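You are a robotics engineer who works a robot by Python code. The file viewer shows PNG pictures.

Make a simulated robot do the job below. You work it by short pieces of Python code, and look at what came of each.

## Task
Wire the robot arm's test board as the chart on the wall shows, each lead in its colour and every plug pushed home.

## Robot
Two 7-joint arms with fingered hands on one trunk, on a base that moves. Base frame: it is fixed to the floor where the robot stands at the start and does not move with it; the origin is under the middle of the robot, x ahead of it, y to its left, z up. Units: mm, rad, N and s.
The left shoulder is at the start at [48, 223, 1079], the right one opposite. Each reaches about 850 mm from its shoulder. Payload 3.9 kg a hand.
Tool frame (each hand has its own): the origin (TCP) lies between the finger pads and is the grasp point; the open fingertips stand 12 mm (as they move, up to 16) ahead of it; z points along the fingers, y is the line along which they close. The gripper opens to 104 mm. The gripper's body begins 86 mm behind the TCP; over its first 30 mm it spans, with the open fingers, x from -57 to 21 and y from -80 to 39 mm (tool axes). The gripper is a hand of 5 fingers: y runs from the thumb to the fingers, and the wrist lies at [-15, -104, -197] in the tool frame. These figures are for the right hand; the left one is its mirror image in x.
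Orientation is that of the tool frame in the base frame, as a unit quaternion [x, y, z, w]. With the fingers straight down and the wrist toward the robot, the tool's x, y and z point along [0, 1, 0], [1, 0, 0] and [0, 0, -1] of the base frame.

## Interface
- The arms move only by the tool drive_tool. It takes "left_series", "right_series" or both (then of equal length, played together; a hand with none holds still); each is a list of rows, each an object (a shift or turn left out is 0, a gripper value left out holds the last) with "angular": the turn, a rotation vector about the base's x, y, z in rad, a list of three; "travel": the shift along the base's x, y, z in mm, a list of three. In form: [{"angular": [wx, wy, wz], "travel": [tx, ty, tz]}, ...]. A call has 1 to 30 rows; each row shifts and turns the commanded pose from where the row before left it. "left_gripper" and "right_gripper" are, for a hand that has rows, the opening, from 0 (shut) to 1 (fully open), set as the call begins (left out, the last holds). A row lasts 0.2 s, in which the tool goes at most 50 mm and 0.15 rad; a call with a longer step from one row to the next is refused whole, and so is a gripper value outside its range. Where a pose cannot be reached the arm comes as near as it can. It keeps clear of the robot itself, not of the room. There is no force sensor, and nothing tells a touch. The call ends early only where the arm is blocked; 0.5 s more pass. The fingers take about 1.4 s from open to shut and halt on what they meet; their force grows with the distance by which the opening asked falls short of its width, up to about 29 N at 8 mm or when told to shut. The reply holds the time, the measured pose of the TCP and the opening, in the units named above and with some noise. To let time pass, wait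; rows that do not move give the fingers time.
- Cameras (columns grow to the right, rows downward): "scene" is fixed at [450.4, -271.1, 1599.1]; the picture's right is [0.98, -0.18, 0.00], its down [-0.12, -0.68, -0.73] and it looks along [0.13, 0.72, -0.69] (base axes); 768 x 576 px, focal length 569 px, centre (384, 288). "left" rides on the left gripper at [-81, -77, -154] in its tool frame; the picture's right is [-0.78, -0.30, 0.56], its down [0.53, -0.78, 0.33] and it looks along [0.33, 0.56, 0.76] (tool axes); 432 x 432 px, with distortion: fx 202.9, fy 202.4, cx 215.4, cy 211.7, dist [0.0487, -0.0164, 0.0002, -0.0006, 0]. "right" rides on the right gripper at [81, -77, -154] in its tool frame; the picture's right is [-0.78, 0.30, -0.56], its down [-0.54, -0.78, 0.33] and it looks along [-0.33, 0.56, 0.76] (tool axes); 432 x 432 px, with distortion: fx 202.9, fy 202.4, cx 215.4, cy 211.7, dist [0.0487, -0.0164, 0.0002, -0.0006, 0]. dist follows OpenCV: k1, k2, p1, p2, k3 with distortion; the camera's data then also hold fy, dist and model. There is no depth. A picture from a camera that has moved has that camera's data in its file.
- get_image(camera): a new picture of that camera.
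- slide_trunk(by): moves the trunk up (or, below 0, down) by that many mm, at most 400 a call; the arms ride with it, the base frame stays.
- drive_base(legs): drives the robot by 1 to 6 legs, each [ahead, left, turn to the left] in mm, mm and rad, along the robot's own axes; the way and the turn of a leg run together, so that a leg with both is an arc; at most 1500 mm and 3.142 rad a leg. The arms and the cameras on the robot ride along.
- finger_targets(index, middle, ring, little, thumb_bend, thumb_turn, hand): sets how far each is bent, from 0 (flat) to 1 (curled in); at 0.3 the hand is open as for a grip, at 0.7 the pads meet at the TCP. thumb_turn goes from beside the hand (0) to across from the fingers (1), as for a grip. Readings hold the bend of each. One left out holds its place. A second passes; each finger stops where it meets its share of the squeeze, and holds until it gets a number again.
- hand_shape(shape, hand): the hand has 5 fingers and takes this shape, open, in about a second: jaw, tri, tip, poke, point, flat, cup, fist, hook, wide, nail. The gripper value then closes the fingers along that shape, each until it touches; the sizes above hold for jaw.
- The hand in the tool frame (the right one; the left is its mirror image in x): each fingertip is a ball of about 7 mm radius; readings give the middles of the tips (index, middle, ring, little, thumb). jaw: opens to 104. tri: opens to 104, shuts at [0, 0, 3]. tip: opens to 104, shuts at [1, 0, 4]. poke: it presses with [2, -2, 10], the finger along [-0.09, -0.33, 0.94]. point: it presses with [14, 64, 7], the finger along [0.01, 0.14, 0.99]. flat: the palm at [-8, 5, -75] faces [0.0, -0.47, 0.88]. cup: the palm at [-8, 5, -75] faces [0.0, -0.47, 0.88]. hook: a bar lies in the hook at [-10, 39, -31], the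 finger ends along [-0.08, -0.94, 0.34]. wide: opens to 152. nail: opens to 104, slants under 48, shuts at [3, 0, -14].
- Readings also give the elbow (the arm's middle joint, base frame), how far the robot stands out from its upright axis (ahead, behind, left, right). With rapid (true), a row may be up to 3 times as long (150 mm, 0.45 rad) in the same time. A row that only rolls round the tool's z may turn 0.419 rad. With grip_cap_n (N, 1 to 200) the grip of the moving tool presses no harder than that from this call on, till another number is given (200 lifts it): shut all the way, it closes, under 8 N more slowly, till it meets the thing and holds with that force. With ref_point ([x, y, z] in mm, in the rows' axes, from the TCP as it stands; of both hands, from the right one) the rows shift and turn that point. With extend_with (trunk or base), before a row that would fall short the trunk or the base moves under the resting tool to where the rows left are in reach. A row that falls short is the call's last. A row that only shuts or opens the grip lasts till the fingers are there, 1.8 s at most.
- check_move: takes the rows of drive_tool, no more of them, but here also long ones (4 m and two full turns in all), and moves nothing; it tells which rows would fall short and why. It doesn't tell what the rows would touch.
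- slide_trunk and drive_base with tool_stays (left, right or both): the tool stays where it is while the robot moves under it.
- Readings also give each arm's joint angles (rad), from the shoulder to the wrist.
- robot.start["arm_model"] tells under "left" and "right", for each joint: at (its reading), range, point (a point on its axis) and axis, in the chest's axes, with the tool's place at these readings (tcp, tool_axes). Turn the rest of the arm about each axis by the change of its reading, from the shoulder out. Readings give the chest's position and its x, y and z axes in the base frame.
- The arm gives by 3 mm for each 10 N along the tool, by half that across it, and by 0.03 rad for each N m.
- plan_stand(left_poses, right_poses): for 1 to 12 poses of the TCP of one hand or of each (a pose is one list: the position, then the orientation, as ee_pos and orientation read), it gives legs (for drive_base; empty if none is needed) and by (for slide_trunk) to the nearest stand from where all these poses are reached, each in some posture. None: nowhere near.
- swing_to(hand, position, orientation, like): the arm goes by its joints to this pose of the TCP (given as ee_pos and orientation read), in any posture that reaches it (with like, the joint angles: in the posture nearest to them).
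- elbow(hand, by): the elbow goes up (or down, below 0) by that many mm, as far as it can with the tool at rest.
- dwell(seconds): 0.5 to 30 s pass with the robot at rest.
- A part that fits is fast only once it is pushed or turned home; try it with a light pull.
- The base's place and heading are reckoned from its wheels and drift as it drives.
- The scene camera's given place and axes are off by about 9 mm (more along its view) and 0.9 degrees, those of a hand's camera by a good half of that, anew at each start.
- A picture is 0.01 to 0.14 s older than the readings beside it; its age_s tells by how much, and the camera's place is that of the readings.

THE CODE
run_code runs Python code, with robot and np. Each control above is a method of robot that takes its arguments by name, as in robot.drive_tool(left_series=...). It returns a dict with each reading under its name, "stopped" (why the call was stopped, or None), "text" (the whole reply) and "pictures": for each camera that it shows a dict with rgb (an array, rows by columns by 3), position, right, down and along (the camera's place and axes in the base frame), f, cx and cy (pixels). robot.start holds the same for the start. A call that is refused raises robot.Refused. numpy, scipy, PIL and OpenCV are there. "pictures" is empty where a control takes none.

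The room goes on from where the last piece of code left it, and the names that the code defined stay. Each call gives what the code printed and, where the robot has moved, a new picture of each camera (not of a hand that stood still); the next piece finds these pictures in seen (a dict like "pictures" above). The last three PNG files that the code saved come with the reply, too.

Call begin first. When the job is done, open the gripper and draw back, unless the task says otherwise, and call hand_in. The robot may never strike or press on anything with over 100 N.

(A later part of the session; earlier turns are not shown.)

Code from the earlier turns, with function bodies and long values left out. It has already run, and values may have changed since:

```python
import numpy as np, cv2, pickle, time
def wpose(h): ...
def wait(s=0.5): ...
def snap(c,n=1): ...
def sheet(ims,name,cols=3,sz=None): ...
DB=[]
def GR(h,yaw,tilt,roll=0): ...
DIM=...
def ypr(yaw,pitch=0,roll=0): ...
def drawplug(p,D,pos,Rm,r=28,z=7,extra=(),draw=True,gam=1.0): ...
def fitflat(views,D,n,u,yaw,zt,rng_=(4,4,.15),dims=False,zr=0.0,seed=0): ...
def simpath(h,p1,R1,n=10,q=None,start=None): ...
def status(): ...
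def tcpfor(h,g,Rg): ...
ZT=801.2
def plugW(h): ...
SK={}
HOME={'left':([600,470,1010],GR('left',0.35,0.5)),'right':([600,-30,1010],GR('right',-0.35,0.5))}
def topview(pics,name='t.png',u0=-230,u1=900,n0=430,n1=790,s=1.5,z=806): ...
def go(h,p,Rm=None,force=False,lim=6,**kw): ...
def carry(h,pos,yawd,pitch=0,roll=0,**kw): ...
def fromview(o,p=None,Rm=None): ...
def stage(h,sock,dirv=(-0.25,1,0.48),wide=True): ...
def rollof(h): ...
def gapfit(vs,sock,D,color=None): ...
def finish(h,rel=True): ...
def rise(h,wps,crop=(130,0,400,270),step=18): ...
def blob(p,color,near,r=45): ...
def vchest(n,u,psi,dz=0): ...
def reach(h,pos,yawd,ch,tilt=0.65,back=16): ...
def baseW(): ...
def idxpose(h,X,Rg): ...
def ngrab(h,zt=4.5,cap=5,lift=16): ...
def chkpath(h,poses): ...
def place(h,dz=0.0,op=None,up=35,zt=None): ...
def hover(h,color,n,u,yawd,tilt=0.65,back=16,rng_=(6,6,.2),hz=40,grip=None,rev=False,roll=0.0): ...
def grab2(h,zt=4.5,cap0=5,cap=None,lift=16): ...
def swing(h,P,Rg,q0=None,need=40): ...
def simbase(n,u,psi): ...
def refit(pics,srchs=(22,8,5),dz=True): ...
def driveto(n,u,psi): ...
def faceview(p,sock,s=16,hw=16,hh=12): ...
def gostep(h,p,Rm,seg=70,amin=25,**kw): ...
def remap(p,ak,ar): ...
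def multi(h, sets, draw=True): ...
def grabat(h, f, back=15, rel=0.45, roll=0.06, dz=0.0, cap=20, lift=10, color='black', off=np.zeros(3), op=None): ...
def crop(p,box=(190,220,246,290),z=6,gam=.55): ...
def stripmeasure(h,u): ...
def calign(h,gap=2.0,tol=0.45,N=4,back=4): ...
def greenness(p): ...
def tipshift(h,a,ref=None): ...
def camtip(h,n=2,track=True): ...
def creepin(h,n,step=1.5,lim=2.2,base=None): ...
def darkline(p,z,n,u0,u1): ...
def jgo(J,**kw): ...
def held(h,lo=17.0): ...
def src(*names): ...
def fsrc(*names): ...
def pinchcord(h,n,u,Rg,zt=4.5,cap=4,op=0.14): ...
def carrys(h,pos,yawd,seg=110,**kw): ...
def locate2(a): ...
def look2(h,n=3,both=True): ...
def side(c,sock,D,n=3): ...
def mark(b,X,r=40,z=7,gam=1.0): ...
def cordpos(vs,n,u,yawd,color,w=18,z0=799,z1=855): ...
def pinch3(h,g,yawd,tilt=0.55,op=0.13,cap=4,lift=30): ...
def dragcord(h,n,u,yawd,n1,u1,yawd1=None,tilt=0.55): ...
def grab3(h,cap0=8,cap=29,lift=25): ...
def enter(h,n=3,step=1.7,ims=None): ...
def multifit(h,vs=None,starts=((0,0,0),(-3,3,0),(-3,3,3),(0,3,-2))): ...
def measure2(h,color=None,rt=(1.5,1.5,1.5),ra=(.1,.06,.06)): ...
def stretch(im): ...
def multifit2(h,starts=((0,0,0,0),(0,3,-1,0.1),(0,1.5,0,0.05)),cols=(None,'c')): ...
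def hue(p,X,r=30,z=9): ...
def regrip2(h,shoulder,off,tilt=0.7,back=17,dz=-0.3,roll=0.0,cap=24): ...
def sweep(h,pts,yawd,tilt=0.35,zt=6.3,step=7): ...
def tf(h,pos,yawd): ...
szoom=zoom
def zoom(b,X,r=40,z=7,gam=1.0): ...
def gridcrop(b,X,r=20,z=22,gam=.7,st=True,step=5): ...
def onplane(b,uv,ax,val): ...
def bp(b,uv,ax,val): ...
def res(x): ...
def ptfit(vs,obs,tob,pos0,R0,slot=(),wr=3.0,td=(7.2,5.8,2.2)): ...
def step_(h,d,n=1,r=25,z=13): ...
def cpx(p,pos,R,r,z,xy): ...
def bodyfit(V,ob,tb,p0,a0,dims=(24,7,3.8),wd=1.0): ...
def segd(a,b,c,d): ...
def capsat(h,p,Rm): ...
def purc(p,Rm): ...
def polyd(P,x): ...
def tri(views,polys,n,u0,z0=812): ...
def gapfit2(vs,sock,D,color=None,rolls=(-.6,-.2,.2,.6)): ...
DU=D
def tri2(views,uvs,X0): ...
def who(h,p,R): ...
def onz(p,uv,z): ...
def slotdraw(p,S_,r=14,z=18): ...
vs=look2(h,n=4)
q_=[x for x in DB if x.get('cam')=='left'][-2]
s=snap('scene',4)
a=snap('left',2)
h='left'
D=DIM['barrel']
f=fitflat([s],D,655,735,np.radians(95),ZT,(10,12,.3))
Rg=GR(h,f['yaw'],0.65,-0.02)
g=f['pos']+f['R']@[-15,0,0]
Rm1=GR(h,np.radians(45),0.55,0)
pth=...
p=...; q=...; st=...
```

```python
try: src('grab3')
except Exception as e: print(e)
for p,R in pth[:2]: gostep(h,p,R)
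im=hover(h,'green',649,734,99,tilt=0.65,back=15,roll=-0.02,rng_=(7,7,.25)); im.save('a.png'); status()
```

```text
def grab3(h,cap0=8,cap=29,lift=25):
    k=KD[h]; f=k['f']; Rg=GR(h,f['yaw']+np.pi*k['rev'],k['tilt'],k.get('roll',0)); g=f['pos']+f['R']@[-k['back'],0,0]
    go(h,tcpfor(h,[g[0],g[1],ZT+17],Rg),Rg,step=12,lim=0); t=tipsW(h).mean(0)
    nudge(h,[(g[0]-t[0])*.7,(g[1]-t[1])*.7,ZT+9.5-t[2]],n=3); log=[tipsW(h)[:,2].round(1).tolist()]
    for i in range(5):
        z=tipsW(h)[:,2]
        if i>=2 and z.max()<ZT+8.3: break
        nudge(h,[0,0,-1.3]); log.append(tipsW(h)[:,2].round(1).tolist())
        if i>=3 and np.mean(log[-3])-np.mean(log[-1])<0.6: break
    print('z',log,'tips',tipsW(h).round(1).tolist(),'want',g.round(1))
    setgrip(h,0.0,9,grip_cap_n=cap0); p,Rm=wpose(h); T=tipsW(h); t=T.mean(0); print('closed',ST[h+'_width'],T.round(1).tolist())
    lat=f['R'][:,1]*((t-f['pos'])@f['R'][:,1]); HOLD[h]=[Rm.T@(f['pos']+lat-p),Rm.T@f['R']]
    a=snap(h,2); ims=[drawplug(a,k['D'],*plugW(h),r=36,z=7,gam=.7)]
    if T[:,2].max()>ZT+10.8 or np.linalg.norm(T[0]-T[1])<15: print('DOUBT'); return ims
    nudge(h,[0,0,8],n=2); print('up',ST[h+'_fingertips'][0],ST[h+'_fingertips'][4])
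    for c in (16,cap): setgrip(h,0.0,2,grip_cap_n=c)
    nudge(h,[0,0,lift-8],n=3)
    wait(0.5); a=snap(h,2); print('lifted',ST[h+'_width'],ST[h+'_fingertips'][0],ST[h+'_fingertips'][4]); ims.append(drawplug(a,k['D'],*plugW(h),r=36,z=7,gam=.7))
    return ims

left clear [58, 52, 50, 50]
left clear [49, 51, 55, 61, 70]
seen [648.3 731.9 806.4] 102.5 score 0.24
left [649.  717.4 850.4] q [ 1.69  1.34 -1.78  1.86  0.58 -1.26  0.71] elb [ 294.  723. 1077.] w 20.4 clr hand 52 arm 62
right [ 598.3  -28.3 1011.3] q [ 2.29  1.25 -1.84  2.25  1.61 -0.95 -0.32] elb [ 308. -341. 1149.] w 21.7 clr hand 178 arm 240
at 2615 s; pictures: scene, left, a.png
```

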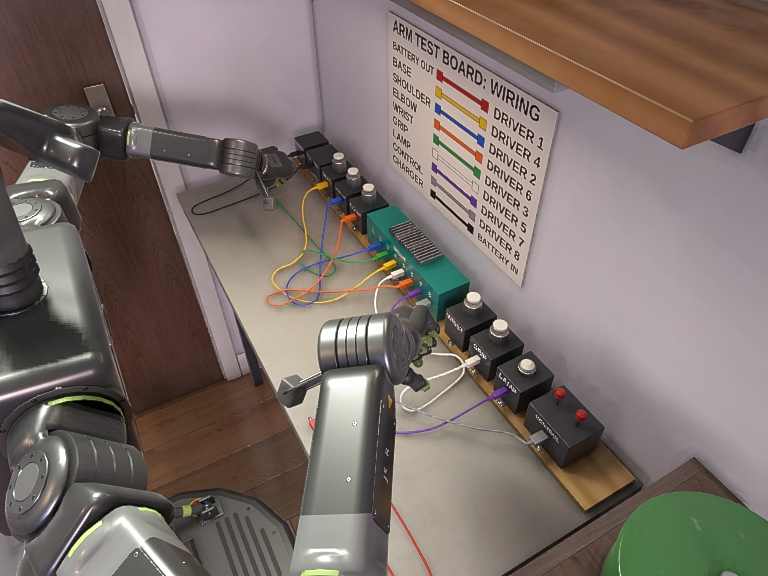

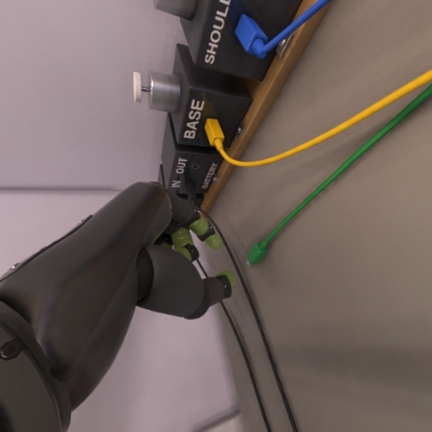

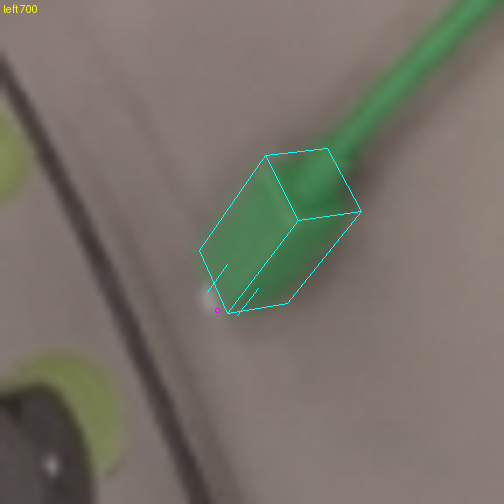

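```python
ims=grab3(h,cap=16); print(held(h,15)); sheet(ims,'a.png'); status()
```

```text
z [[808.9, 809.5], [809.6, 810.2], [809.2, 810.0], [809.1, 809.8], [808.7, 809.3]] tips [[669.9, 720.4, 808.7], [632.1, 712.6, 809.3]] want [651.6 717.3 806.4]
closed 1.0 [[662.2, 719.8, 807.9], [641.5, 713.8, 809.4]]
up [-1.1, 8.8, 4.7] [1.2, -12.5, 2.8]
lifted 0.3 [-1.0, 10.2, 5.4] [1.7, -11.0, 3.4]
([-1.0, 10.2, 5.4], [1.7, -11.0, 3.4])
left [651.7 715.1 832. ] q [ 1.69  1.29 -1.84  1.83  0.56 -1.3   0.81] elb [ 306.  722. 1076.] w 0.3 clr hand 32 arm 66
right [ 598.4  -27.9 1010.7] q [ 2.3   1.25 -1.83  2.24  1.62 -0.95 -0.32] elb [ 308. -341. 1149.] w 21.7 clr hand 179 arm 241
at 2625 s; pictures: scene, left, a.png
```

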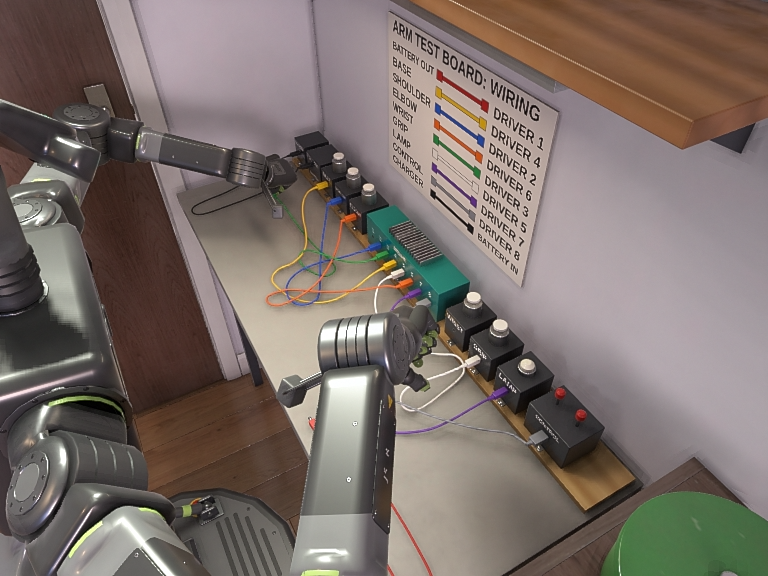

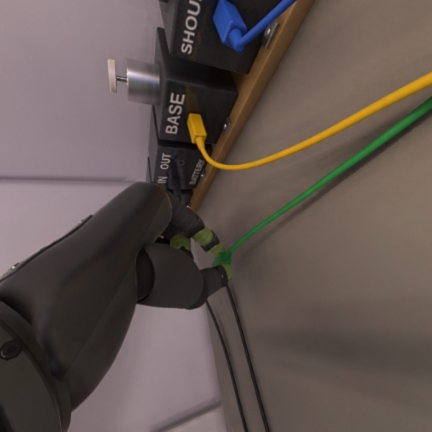

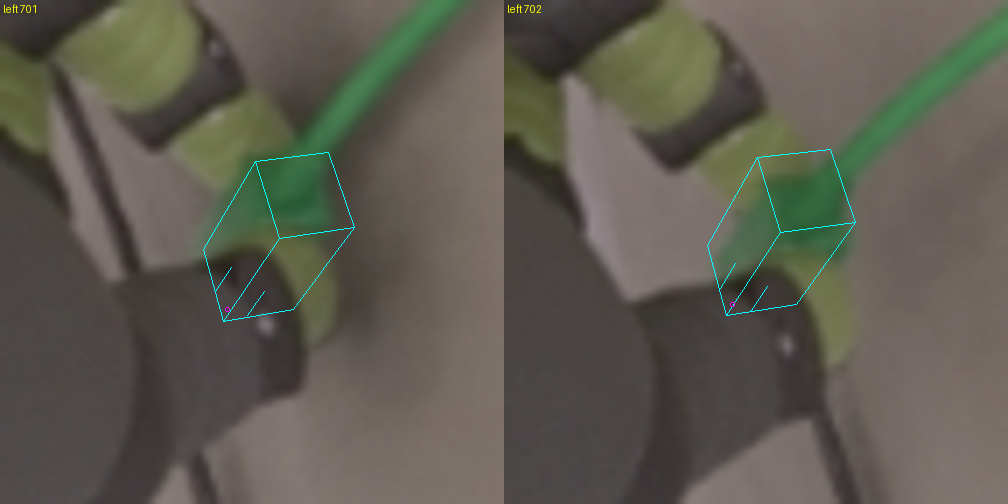

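```python
W_=[((590,770,860),105),((510,800,870),108),((450,820,900),108)]
pth=[tf(h,p,y) for p,y in W_]; print(chkpath(h,pth)); q=None; st=wpose(h)
for p,R in pth:
    s_=simpath(h,p,R,q=q,start=st); q=s_['q']; st=(p,R); print({k:v for k,v in s_.items() if k!='q'},np.round(q,2))
ims=[]
for p,y in W_[:2]:
    carry(h,np.array(p,float),y,step=10); print(held(h,15)); wait(0.5); ims.append(szoom((230,190,400,330),5))
sheet(ims,'a.png'); status()
```

```text
every row is in reach
{'hand': 35, 'tips': 24, 'arm': 52, 'pair': 485, 'err': 0.0} [ 1.75  1.51 -1.81  1.96  0.57 -1.31  0.71]
{'hand': 66, 'tips': 55, 'arm': 50, 'pair': 514, 'err': 0.0} [ 1.76  1.77 -1.79  2.12  0.56 -1.31  0.64]
{'hand': 78, 'tips': 67, 'arm': 74, 'pair': 549, 'err': 0.0} [ 1.79  1.99 -1.69  2.22  0.64 -1.28  0.46]
([-1.0, 10.2, 5.4], [1.7, -11.0, 3.4])
([-1.0, 10.2, 5.4], [1.7, -11.0, 3.4])
left [515.6 784.4 874.9] q [ 1.73  1.77 -1.73  2.13  0.57 -1.33  0.64] elb [ 157.  734. 1070.] w 0.3 clr hand 76 arm 67
right [ 597.9  -29.1 1009.2] q [ 2.32  1.25 -1.82  2.24  1.64 -0.97 -0.32] elb [ 311. -339. 1140.] w 21.7 clr hand 179 arm 242
at 2631 s; pictures: scene, left, a.png
```

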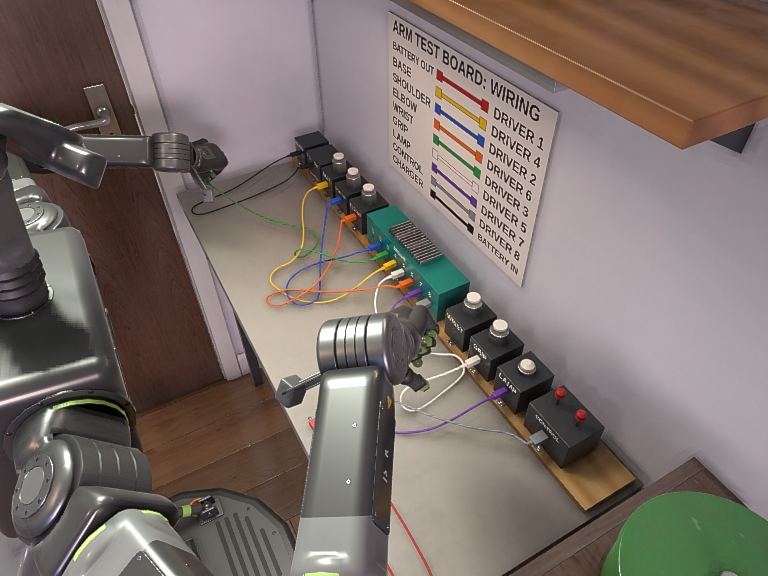

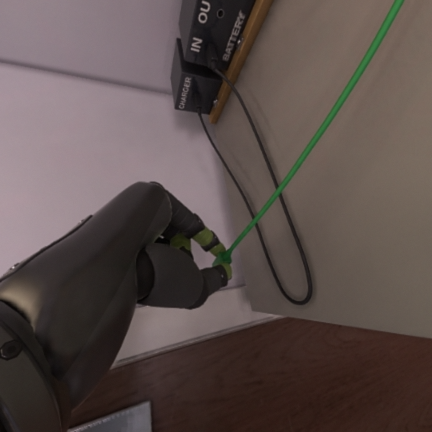

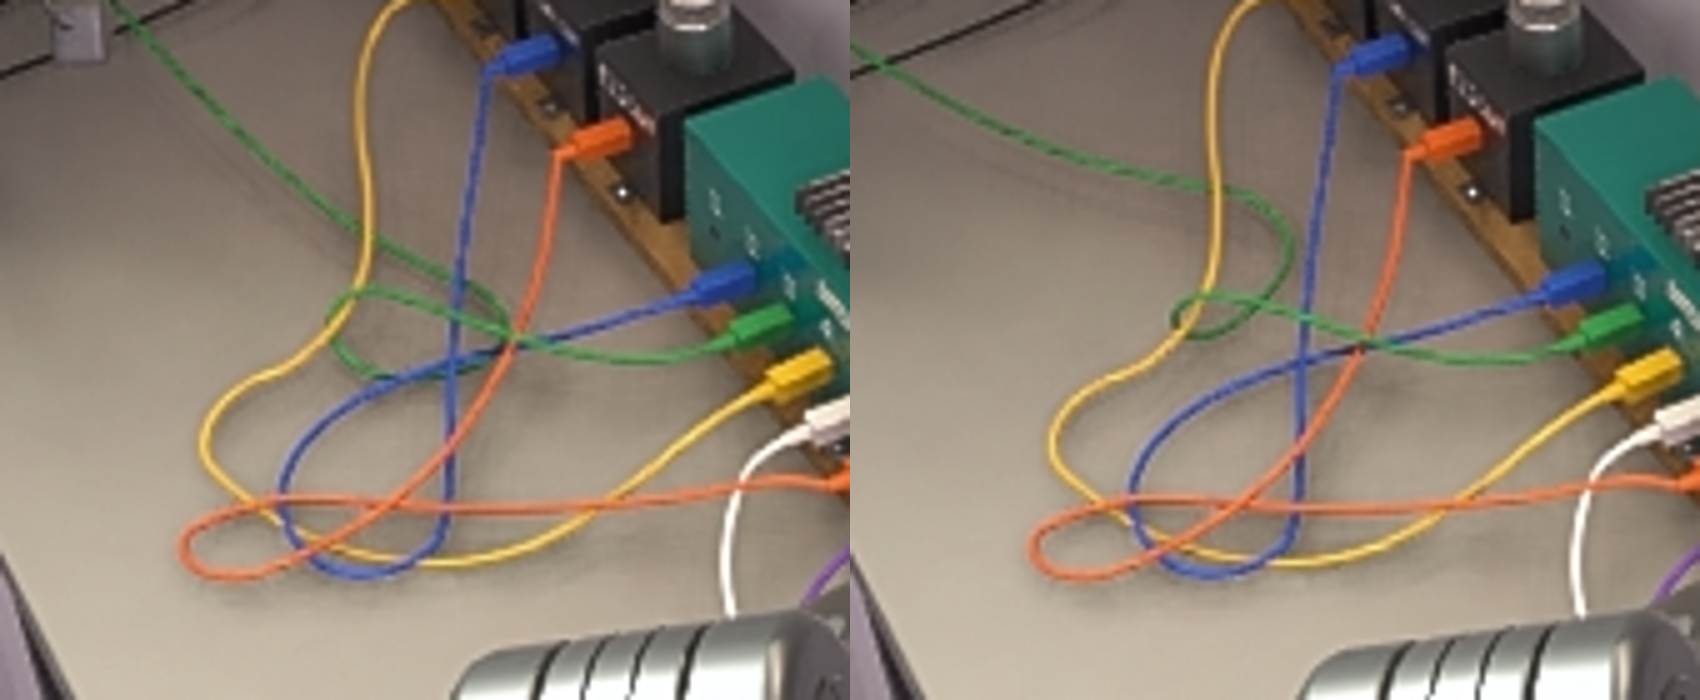

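```python
W_=[((465,805,875),110),((430,780,875),112)]
pth=[tf(h,p,y) for p,y in W_]; print(chkpath(h,pth)); ims=[]
for p,y in W_:
    carry(h,np.array(p,float),y,step=8); print(held(h,15)); wait(0.5); ims.append(szoom((230,190,400,330),5))
sheet(ims,'a.png'); status()
```

```text
every row is in reach
([-1.0, 10.2, 5.4], [1.7, -11.0, 3.4])
([-1.0, 10.2, 5.4], [-0.6, -10.2, 2.8])
left [434.2 762.3 880.4] q [ 1.85  1.99 -1.85  2.37  0.52 -1.43  0.64] elb [  85.  716. 1061.] w 0.4 clr hand 83 arm 117
right [ 597.4  -29.1 1009.4] q [ 2.27  1.25 -1.8   2.24  1.61 -0.96 -0.32] elb [ 308. -342. 1145.] w 21.7 clr hand 178 arm 241
at 2635 s; pictures: scene, left, a.png
```

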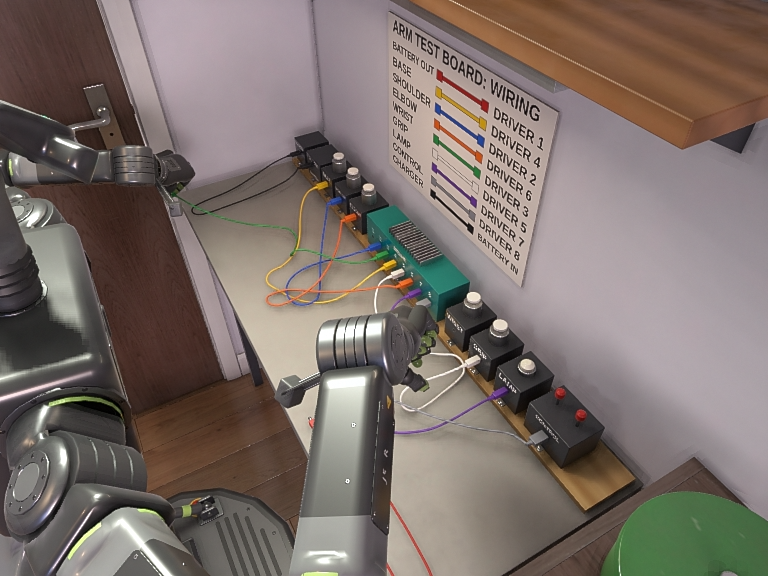

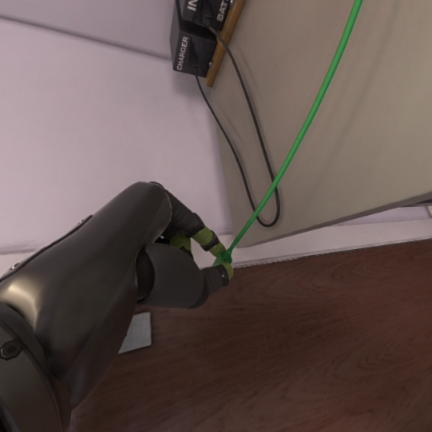

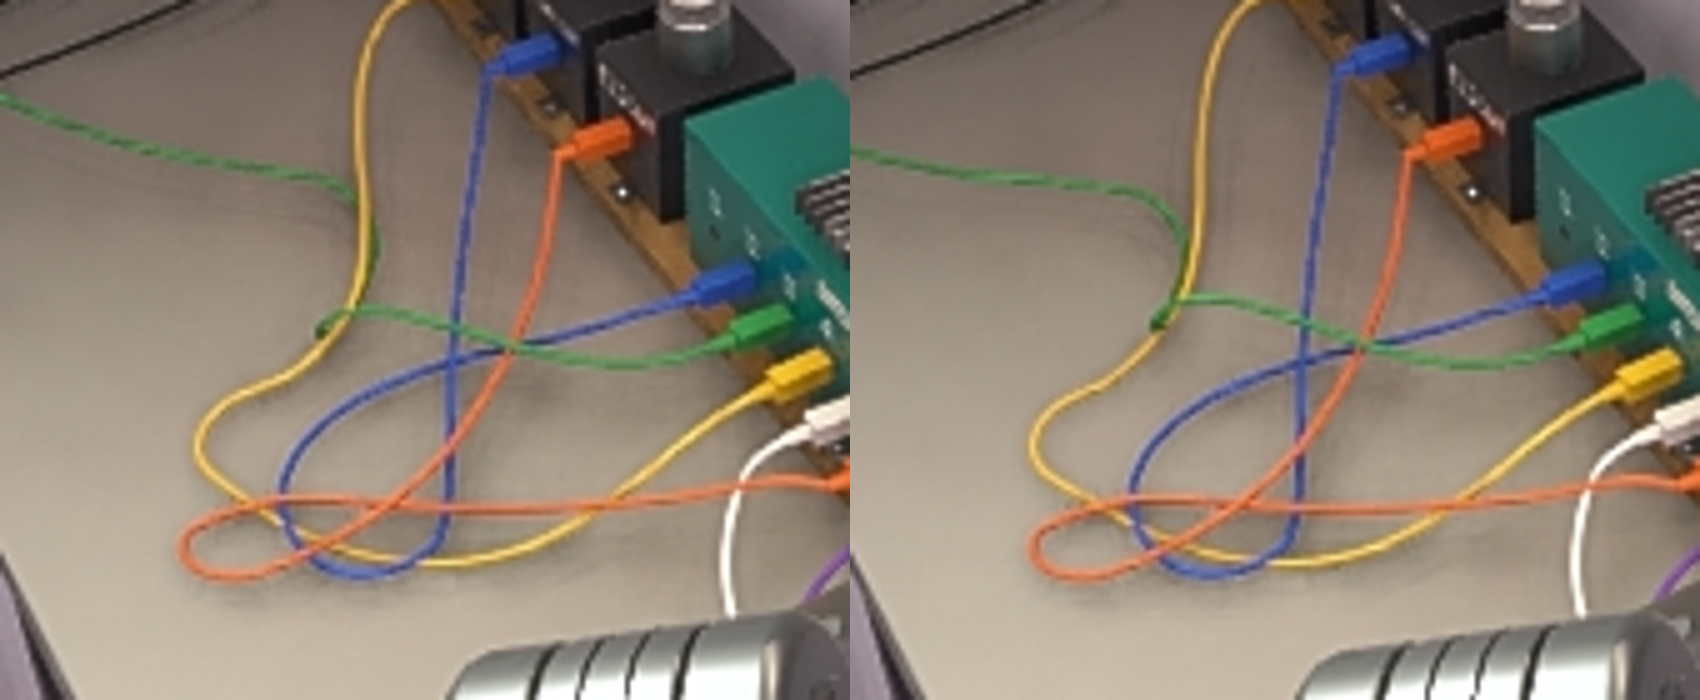

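```python
W_=[((460,735,980),105),((540,620,1050),70),((610,470,1050),35),((660,320,1010),10),((690,190,940),0)]
pth=[tf(h,p,y) for p,y in W_]; print(chkpath(h,pth)); q=None; st=wpose(h)
for p,R in pth:
    s_=simpath(h,p,R,q=q,start=st); q=s_['q']; st=(p,R); print({k:v for k,v in s_.items() if k!='q'},np.round(q,2))
ims=[]
for p,y in W_[:3]:
    carry(h,np.array(p,float),y,step=14); print(held(h,15)); wait(0.5); ims.append(szoom((200,150,410,350),3))
sheet(ims,'a.png'); status()
```

```text
every row is in reach
{'hand': 90, 'tips': 80, 'arm': 84, 'pair': 489, 'err': 0.001} [ 1.99  1.85 -1.55  2.41  0.83 -1.68  0.44]
{'hand': 161, 'tips': 164, 'arm': 53, 'pair': 456, 'err': 0.0} [ 2.13  1.62 -1.4   2.39  1.2  -1.53  0.13]
{'hand': 185, 'tips': 227, 'arm': 53, 'pair': 355, 'err': 0.0} [ 2.07  1.36 -1.44  2.32  1.38 -1.18 -0.12]
{'hand': 166, 'tips': 169, 'arm': 77, 'pair': 223, 'err': 0.0} [ 1.93  1.01 -1.5   2.17  1.37 -0.9  -0.31]
{'hand': 121, 'tips': 102, 'arm': 128, 'pair': 113, 'err': 0.0} [ 1.77  0.64 -1.58  1.98  1.15 -0.77 -0.25]
([-1.0, 10.2, 5.4], [0.0, -11.2, 4.3])
([-1.0, 10.2, 5.4], [1.2, -9.4, 2.5])
([-1.0, 10.2, 5.4], [0.4, -10.6, 3.3])
left [ 596.1  461.7 1055.2] q [ 1.93  1.35 -1.3   2.33  1.36 -1.2  -0.13] elb [ 283.  723. 1113.] w 0.0 clr hand 184 arm 73
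right [ 598.6  -28.8 1010. ] q [ 2.26  1.25 -1.81  2.25  1.6  -0.95 -0.32] elb [ 307. -341. 1148.] w 21.7 clr hand 178 arm 240
at 2645 s; pictures: scene, left, a.png
```

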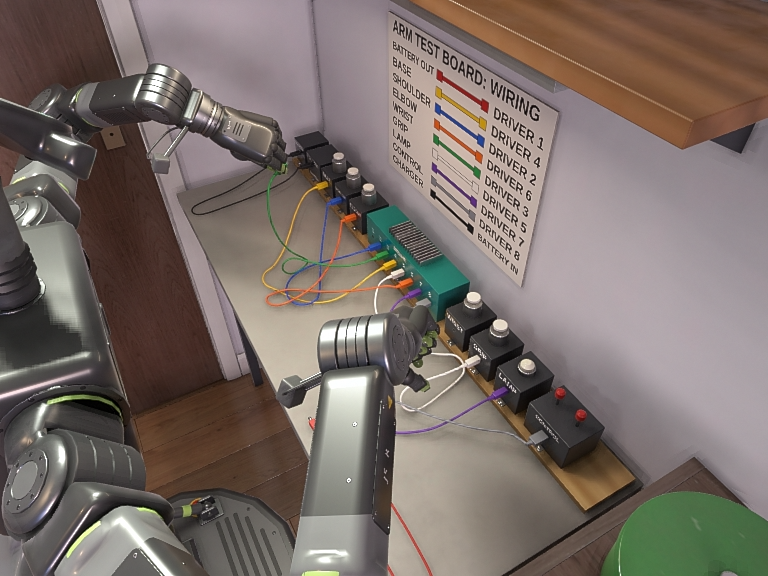

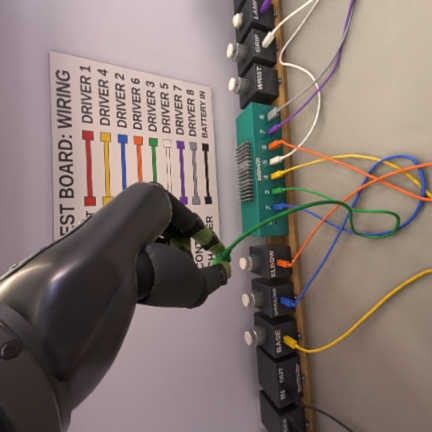

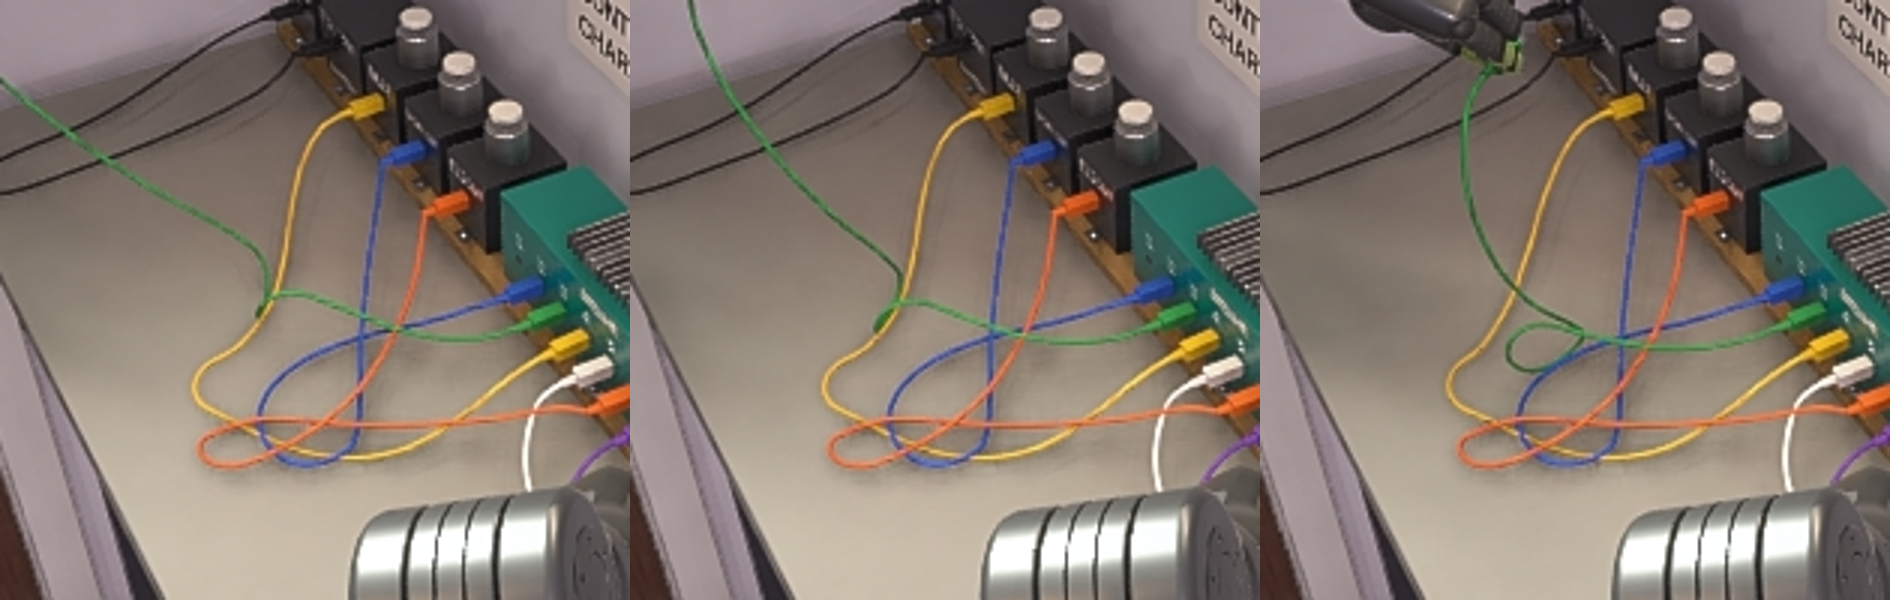

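```python
carry(h,np.array([660,320,1010.]),10,step=14); print(held(h,15))
carry(h,np.array([680,210,940.]),0,step=14); print(held(h,15)); wait(0.5)
a=snap(h,3); b=snap('right',3)
sheet([drawplug(a,D,*plugW(h),r=30,z=10,gam=.7),drawplug(b,D,*plugW(h),r=30,z=10,gam=.7),szoom((230,200,460,400),3)],'a.png'); status()
```

```text
([-2.3, 9.5, 6.2], [0.2, -9.6, 3.1])
([-2.5, 9.8, 5.4], [-0.5, -10.4, 2.5])
left [661.5 209.4 945.6] q [ 1.68  0.71 -1.46  2.05  1.14 -0.86 -0.29] elb [ 466.  607. 1078.] w 0.7 clr hand 129 arm 191
right [ 598.9  -30.  1010. ] q [ 2.26  1.25 -1.78  2.25  1.62 -0.98 -0.32] elb [ 313. -342. 1140.] w 21.7 clr hand 177 arm 240
at 2651 s; pictures: scene, left
```

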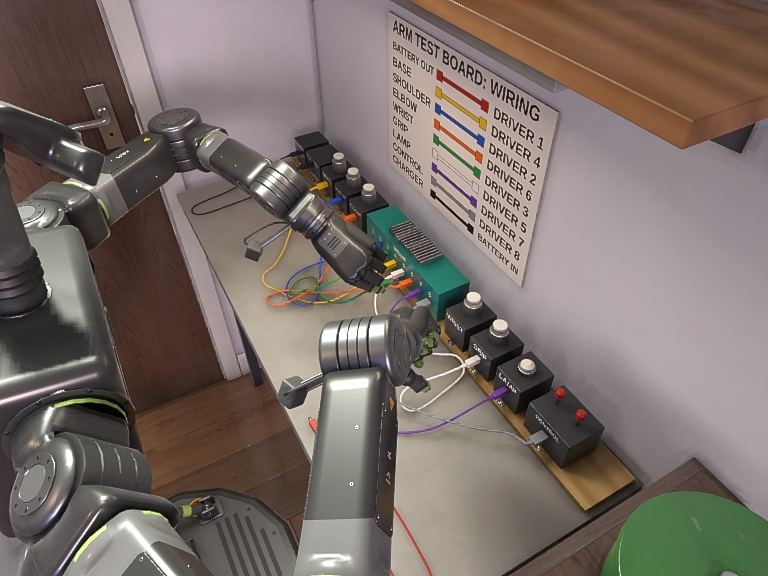

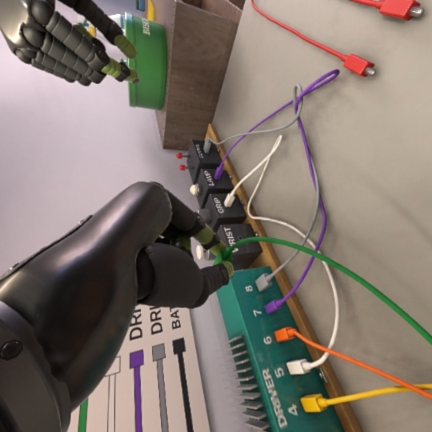

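```python
sheet([drawplug(a,D,*plugW(h),r=30,z=10,gam=.7),drawplug(snap('scene',3),D,*plugW(h),r=30,z=10,gam=.7)],'a.png')
```

```text
at 2651 s; pictures: a.png
```

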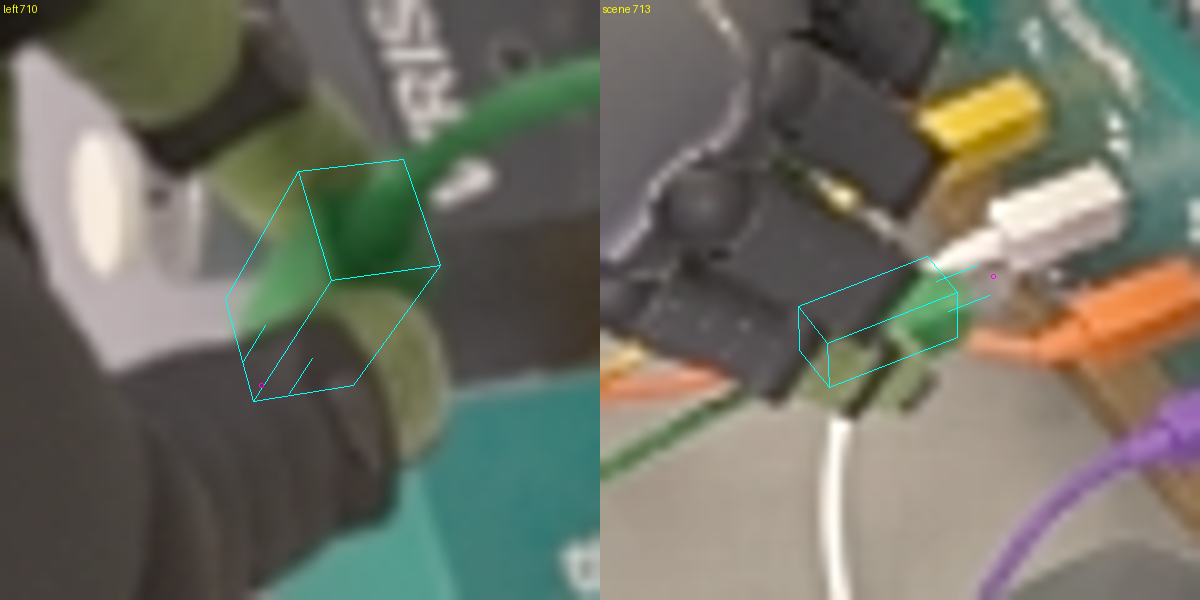

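```python
carry(h,np.array([700,150,900.]),0,step=14); print(held(h,15))
S=SK['wrist']
ims=stage(h,'wrist',dirv=(-0.3,1,0.6)); sheet(ims,'a.png'); print(held(h,15))
```

```text
([-2.5, 9.8, 5.4], [-0.5, -10.4, 2.5])
{'p': array([835.354, 164.984, 947.186]), 'dir': array([-0.16, -0.8 ,  0.58]), 'dist': 158, 'ytr': array([0.57, 0.96, 0.37]), 'uv': (48, 180), 'cost': np.float64(2.3)}
left loc (2, 2.27, 0.02); right loc (3, 2.35, 0.05); tip [760.6 124.8 844.8] ypr [-0.9  0.6 -7.3] score 0.646 moved [ 2.5 -2.2 -1.3] tilt 0.66 pinch in plug [-19.2  -0.1   2.2]
left [730.6 127.4 851.3] q [ 1.54  0.4  -1.55  1.66  0.98 -0.7  -0.33] elb [ 511.  521. 1028.] w 0.1 clr hand 36 arm 155
right [836.2 164.6 946.2] q [ 1.44  0.43 -1.15  0.95  2.45 -1.   -2.21] elb [ 504. -154. 1003.] w 21.7 clr hand 26 arm 71
([-2.5, 9.8, 5.4], [0.0, -9.8, 2.8])
at 2660 s; pictures: scene, right, left, a.png
```

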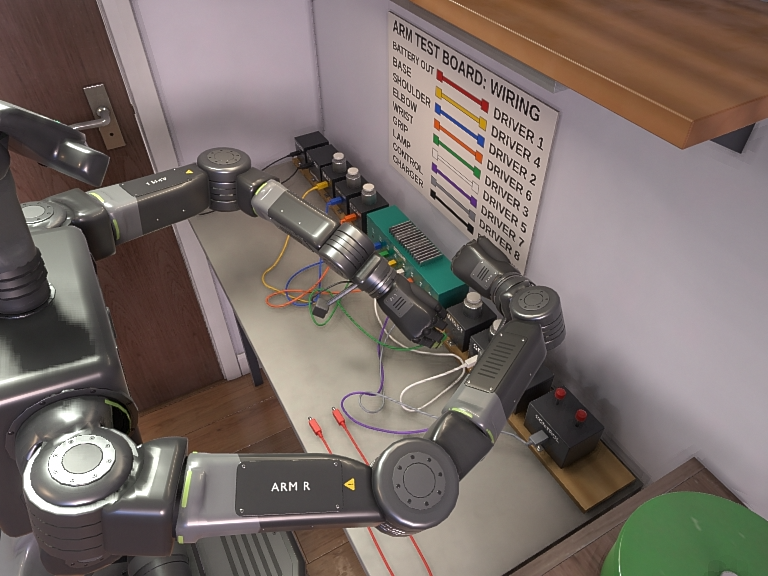

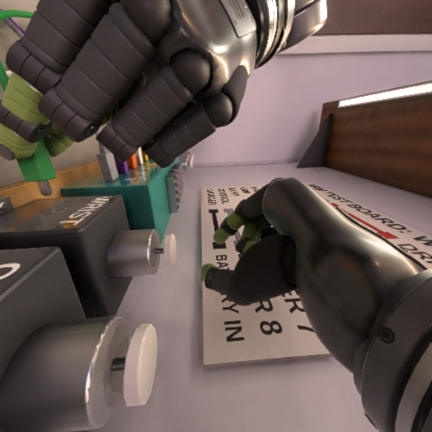

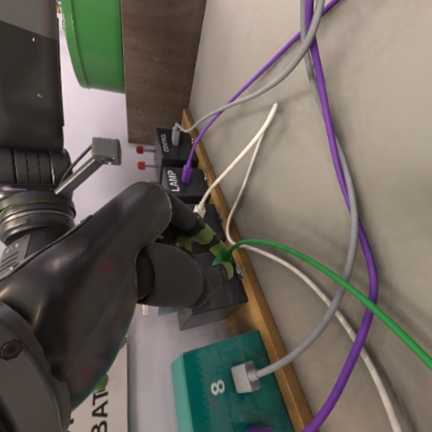

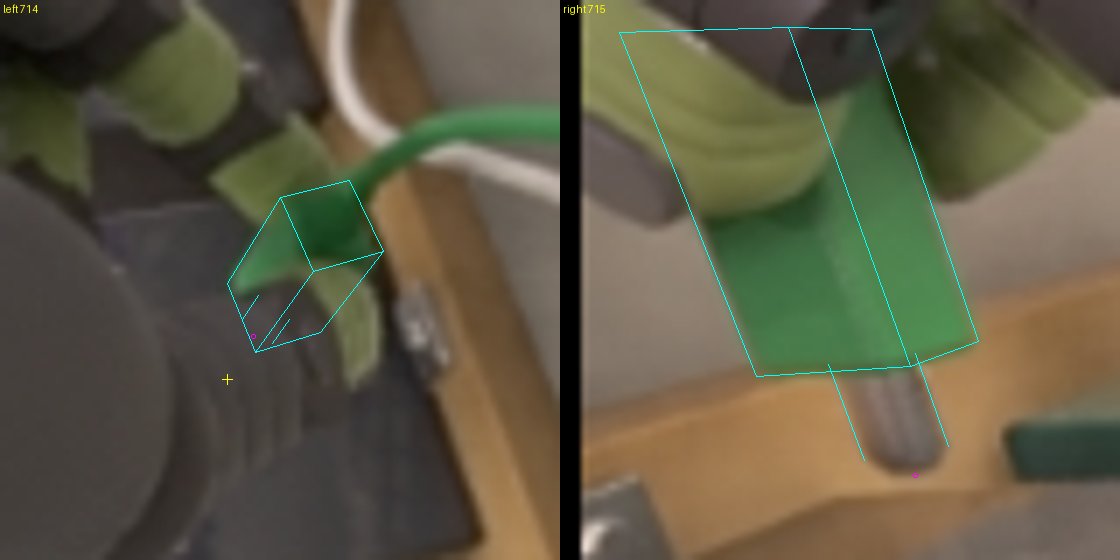

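```python
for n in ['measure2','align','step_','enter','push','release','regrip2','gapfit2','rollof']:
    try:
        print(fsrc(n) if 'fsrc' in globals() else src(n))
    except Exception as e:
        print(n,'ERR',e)
status()
```

```text
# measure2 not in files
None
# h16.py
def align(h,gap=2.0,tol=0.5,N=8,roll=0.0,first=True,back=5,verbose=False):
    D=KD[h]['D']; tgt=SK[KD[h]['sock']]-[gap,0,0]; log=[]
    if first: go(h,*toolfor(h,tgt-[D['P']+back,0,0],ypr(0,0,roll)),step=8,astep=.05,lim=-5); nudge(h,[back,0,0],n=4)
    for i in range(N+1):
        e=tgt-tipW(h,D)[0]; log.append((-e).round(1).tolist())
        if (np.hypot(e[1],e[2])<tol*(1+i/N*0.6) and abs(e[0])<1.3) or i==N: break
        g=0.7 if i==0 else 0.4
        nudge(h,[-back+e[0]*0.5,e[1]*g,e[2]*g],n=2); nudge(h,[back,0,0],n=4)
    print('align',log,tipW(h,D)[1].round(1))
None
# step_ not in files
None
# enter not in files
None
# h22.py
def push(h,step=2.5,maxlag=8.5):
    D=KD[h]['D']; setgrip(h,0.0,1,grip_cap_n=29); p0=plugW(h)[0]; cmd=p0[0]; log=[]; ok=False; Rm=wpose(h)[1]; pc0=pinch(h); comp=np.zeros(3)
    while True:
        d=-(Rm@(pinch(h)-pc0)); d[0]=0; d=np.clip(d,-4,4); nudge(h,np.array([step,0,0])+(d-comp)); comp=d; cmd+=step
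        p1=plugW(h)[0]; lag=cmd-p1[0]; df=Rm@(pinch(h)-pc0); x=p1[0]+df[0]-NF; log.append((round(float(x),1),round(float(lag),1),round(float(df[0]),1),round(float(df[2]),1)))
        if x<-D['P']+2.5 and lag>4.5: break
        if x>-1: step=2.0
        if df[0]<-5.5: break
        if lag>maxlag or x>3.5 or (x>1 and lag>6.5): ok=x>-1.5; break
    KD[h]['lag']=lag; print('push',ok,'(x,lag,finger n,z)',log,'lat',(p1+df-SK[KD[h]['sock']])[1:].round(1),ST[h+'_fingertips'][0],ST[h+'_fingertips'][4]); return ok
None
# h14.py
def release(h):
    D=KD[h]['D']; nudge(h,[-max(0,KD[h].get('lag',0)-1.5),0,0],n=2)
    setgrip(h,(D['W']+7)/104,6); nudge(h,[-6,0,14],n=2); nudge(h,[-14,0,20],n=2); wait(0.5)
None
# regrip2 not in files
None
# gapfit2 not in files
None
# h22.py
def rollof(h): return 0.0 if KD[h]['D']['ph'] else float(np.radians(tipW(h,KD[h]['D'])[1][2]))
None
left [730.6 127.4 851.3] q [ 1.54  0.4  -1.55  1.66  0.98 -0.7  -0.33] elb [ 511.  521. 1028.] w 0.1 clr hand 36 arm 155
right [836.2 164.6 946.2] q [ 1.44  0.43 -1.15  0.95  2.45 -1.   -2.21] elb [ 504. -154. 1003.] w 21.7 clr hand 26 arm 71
at 2660 s; pictures: none, as the robot has not moved
```

```python
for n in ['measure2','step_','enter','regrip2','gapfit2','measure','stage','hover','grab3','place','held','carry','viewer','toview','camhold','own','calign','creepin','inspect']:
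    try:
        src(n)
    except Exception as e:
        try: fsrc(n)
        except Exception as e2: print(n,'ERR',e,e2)
```

```text
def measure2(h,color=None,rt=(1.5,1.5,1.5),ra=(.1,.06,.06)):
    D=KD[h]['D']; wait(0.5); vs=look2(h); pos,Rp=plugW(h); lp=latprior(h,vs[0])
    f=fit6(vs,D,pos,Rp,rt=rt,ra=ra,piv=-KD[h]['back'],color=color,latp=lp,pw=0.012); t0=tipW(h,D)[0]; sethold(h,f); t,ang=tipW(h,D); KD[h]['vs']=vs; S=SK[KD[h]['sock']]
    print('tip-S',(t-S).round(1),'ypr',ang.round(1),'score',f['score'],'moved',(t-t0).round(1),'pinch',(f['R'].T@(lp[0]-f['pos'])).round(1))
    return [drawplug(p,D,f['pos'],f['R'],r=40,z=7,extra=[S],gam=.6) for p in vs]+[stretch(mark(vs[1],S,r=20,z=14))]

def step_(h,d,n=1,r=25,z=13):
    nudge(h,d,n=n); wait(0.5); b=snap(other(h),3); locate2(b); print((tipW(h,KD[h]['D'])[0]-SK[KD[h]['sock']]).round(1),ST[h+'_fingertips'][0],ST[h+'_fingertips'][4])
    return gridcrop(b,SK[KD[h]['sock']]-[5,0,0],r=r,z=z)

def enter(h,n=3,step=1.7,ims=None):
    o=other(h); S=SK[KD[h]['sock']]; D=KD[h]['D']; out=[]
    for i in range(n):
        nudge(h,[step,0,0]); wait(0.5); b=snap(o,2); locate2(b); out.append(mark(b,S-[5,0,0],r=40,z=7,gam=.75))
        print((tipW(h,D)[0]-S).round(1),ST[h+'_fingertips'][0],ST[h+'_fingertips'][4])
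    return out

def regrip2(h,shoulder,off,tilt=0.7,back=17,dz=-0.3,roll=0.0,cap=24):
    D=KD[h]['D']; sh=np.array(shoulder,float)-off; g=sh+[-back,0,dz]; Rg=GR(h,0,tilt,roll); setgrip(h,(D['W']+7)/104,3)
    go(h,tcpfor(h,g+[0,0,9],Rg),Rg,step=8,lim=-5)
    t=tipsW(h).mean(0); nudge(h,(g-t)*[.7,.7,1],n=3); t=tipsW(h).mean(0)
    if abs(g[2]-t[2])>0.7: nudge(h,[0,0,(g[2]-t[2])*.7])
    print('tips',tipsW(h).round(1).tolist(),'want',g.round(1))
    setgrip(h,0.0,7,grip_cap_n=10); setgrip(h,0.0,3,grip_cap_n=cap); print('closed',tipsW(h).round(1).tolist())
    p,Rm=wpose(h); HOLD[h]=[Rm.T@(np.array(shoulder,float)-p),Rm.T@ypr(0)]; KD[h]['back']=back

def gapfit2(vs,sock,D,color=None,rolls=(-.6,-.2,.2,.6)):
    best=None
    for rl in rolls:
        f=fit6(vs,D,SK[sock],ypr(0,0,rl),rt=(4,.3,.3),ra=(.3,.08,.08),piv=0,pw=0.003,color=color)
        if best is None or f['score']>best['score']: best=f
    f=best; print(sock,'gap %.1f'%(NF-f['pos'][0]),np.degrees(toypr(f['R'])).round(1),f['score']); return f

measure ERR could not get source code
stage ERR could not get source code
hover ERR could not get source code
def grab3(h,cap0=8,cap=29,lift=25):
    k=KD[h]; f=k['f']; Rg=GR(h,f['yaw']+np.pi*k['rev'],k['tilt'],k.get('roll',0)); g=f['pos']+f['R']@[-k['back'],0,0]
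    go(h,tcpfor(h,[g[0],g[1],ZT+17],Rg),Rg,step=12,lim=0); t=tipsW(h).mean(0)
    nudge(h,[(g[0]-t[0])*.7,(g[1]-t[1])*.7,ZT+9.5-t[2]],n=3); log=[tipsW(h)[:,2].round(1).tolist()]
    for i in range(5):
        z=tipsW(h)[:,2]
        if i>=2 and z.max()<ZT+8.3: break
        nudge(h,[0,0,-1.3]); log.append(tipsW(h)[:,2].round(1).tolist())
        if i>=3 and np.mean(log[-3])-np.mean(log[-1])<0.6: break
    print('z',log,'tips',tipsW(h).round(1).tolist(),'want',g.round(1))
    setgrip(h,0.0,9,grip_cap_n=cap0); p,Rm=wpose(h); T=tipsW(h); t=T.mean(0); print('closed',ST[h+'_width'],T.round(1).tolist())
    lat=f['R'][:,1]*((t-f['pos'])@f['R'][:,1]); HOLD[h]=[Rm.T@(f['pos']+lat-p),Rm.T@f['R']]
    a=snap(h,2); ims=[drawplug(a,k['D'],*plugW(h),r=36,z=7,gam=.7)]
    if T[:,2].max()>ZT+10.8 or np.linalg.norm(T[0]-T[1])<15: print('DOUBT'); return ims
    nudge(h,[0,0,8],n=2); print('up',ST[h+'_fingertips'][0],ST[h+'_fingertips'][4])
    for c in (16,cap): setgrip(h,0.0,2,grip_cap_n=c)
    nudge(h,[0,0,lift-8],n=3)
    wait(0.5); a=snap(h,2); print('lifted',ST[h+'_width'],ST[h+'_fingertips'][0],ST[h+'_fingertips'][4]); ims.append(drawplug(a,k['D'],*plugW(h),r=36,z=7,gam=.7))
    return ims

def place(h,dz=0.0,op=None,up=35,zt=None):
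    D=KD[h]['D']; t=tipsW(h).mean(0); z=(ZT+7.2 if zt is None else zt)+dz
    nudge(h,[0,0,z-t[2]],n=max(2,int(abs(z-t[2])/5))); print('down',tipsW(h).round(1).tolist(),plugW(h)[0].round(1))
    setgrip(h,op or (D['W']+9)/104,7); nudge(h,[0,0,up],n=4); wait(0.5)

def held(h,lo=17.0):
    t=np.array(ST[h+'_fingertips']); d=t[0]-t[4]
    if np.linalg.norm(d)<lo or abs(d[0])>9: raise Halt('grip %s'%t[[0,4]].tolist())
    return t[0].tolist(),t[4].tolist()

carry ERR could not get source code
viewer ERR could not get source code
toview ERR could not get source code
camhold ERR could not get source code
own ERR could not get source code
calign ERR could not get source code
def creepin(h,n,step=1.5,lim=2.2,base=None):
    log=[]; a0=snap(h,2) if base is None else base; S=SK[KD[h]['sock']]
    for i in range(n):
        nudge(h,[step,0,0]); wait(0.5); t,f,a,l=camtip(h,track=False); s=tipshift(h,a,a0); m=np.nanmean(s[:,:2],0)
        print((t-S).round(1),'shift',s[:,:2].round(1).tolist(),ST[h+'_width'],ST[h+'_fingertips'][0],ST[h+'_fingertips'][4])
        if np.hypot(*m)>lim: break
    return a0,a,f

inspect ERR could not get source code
at 2660 s; pictures: none, as the robot has not moved
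```

```python
import inspect as _i
for n in ['measure','stage','hover','carry','viewer','toview','camhold','own','calign']:
    try: fsrc(n)
    except Exception as e: print(n,'ERR',e)
h='left'; D=DIM['barrel']; S=SK['wrist']
ims=measure2(h,'green'); sheet(ims)
```

```text
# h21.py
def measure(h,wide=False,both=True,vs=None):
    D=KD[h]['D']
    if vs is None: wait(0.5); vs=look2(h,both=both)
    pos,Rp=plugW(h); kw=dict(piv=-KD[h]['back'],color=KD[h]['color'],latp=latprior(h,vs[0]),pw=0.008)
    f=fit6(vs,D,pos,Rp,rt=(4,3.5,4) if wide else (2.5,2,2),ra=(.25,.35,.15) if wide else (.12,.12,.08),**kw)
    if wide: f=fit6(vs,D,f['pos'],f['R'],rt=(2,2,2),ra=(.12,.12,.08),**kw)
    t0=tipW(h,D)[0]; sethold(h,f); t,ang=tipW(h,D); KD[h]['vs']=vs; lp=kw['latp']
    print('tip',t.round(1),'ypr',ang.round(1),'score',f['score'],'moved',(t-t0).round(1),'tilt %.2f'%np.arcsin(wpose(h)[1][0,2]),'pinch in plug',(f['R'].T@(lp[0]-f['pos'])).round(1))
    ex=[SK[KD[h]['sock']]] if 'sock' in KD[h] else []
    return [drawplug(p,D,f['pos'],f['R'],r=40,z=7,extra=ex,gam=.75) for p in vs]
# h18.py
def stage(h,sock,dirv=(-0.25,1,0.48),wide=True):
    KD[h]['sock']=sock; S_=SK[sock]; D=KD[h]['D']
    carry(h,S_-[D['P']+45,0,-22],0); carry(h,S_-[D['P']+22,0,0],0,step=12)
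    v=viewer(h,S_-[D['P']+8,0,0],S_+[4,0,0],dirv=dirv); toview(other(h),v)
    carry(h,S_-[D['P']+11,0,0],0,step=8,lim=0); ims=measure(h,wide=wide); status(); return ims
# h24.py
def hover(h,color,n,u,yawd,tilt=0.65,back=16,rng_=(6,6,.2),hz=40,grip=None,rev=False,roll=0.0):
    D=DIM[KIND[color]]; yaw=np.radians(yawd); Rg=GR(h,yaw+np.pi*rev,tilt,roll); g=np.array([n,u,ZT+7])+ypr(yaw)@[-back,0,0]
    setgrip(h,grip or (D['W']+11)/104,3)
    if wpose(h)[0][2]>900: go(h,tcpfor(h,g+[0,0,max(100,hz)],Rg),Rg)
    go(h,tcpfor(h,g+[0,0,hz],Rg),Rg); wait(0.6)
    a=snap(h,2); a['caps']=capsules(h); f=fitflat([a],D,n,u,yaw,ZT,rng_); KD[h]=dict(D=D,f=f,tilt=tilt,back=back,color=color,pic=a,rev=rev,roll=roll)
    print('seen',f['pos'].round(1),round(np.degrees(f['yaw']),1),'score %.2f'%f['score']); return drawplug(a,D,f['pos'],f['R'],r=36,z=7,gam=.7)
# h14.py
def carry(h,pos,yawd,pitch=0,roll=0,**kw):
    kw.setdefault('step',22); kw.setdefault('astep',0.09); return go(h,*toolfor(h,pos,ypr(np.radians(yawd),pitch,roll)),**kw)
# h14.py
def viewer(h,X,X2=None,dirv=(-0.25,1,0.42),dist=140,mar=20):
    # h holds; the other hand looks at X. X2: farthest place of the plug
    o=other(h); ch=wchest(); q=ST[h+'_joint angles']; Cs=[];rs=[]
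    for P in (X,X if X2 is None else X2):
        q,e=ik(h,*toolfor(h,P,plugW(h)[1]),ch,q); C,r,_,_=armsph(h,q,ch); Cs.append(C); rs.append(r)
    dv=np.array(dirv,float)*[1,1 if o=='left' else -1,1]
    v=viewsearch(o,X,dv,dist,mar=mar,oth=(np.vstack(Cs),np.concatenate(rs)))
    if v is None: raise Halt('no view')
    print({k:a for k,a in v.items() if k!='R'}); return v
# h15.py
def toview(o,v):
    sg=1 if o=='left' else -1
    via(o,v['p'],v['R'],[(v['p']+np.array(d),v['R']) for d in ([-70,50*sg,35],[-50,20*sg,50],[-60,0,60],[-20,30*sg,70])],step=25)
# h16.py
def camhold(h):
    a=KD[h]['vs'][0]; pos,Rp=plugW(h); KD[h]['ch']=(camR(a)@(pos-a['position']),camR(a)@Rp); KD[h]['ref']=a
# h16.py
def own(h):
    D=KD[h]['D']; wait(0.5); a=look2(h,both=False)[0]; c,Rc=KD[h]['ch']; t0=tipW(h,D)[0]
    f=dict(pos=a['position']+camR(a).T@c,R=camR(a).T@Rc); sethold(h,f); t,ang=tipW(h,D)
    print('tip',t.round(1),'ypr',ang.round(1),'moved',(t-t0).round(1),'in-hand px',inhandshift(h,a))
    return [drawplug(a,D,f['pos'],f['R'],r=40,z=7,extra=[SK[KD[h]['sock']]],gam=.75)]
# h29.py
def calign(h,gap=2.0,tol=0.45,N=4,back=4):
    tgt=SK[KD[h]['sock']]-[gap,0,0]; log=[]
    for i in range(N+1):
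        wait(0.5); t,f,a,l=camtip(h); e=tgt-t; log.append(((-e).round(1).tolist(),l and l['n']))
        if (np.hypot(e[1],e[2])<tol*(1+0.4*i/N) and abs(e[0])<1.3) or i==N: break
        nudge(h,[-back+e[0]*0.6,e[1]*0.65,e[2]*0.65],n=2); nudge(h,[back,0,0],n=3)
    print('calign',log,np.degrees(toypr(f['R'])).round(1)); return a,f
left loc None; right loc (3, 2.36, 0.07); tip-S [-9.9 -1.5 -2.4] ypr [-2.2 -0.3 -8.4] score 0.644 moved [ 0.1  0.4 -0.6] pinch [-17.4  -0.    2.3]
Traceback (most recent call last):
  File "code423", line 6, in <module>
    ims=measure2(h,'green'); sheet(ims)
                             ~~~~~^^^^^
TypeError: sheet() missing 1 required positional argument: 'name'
at 2661 s; pictures: scene
```

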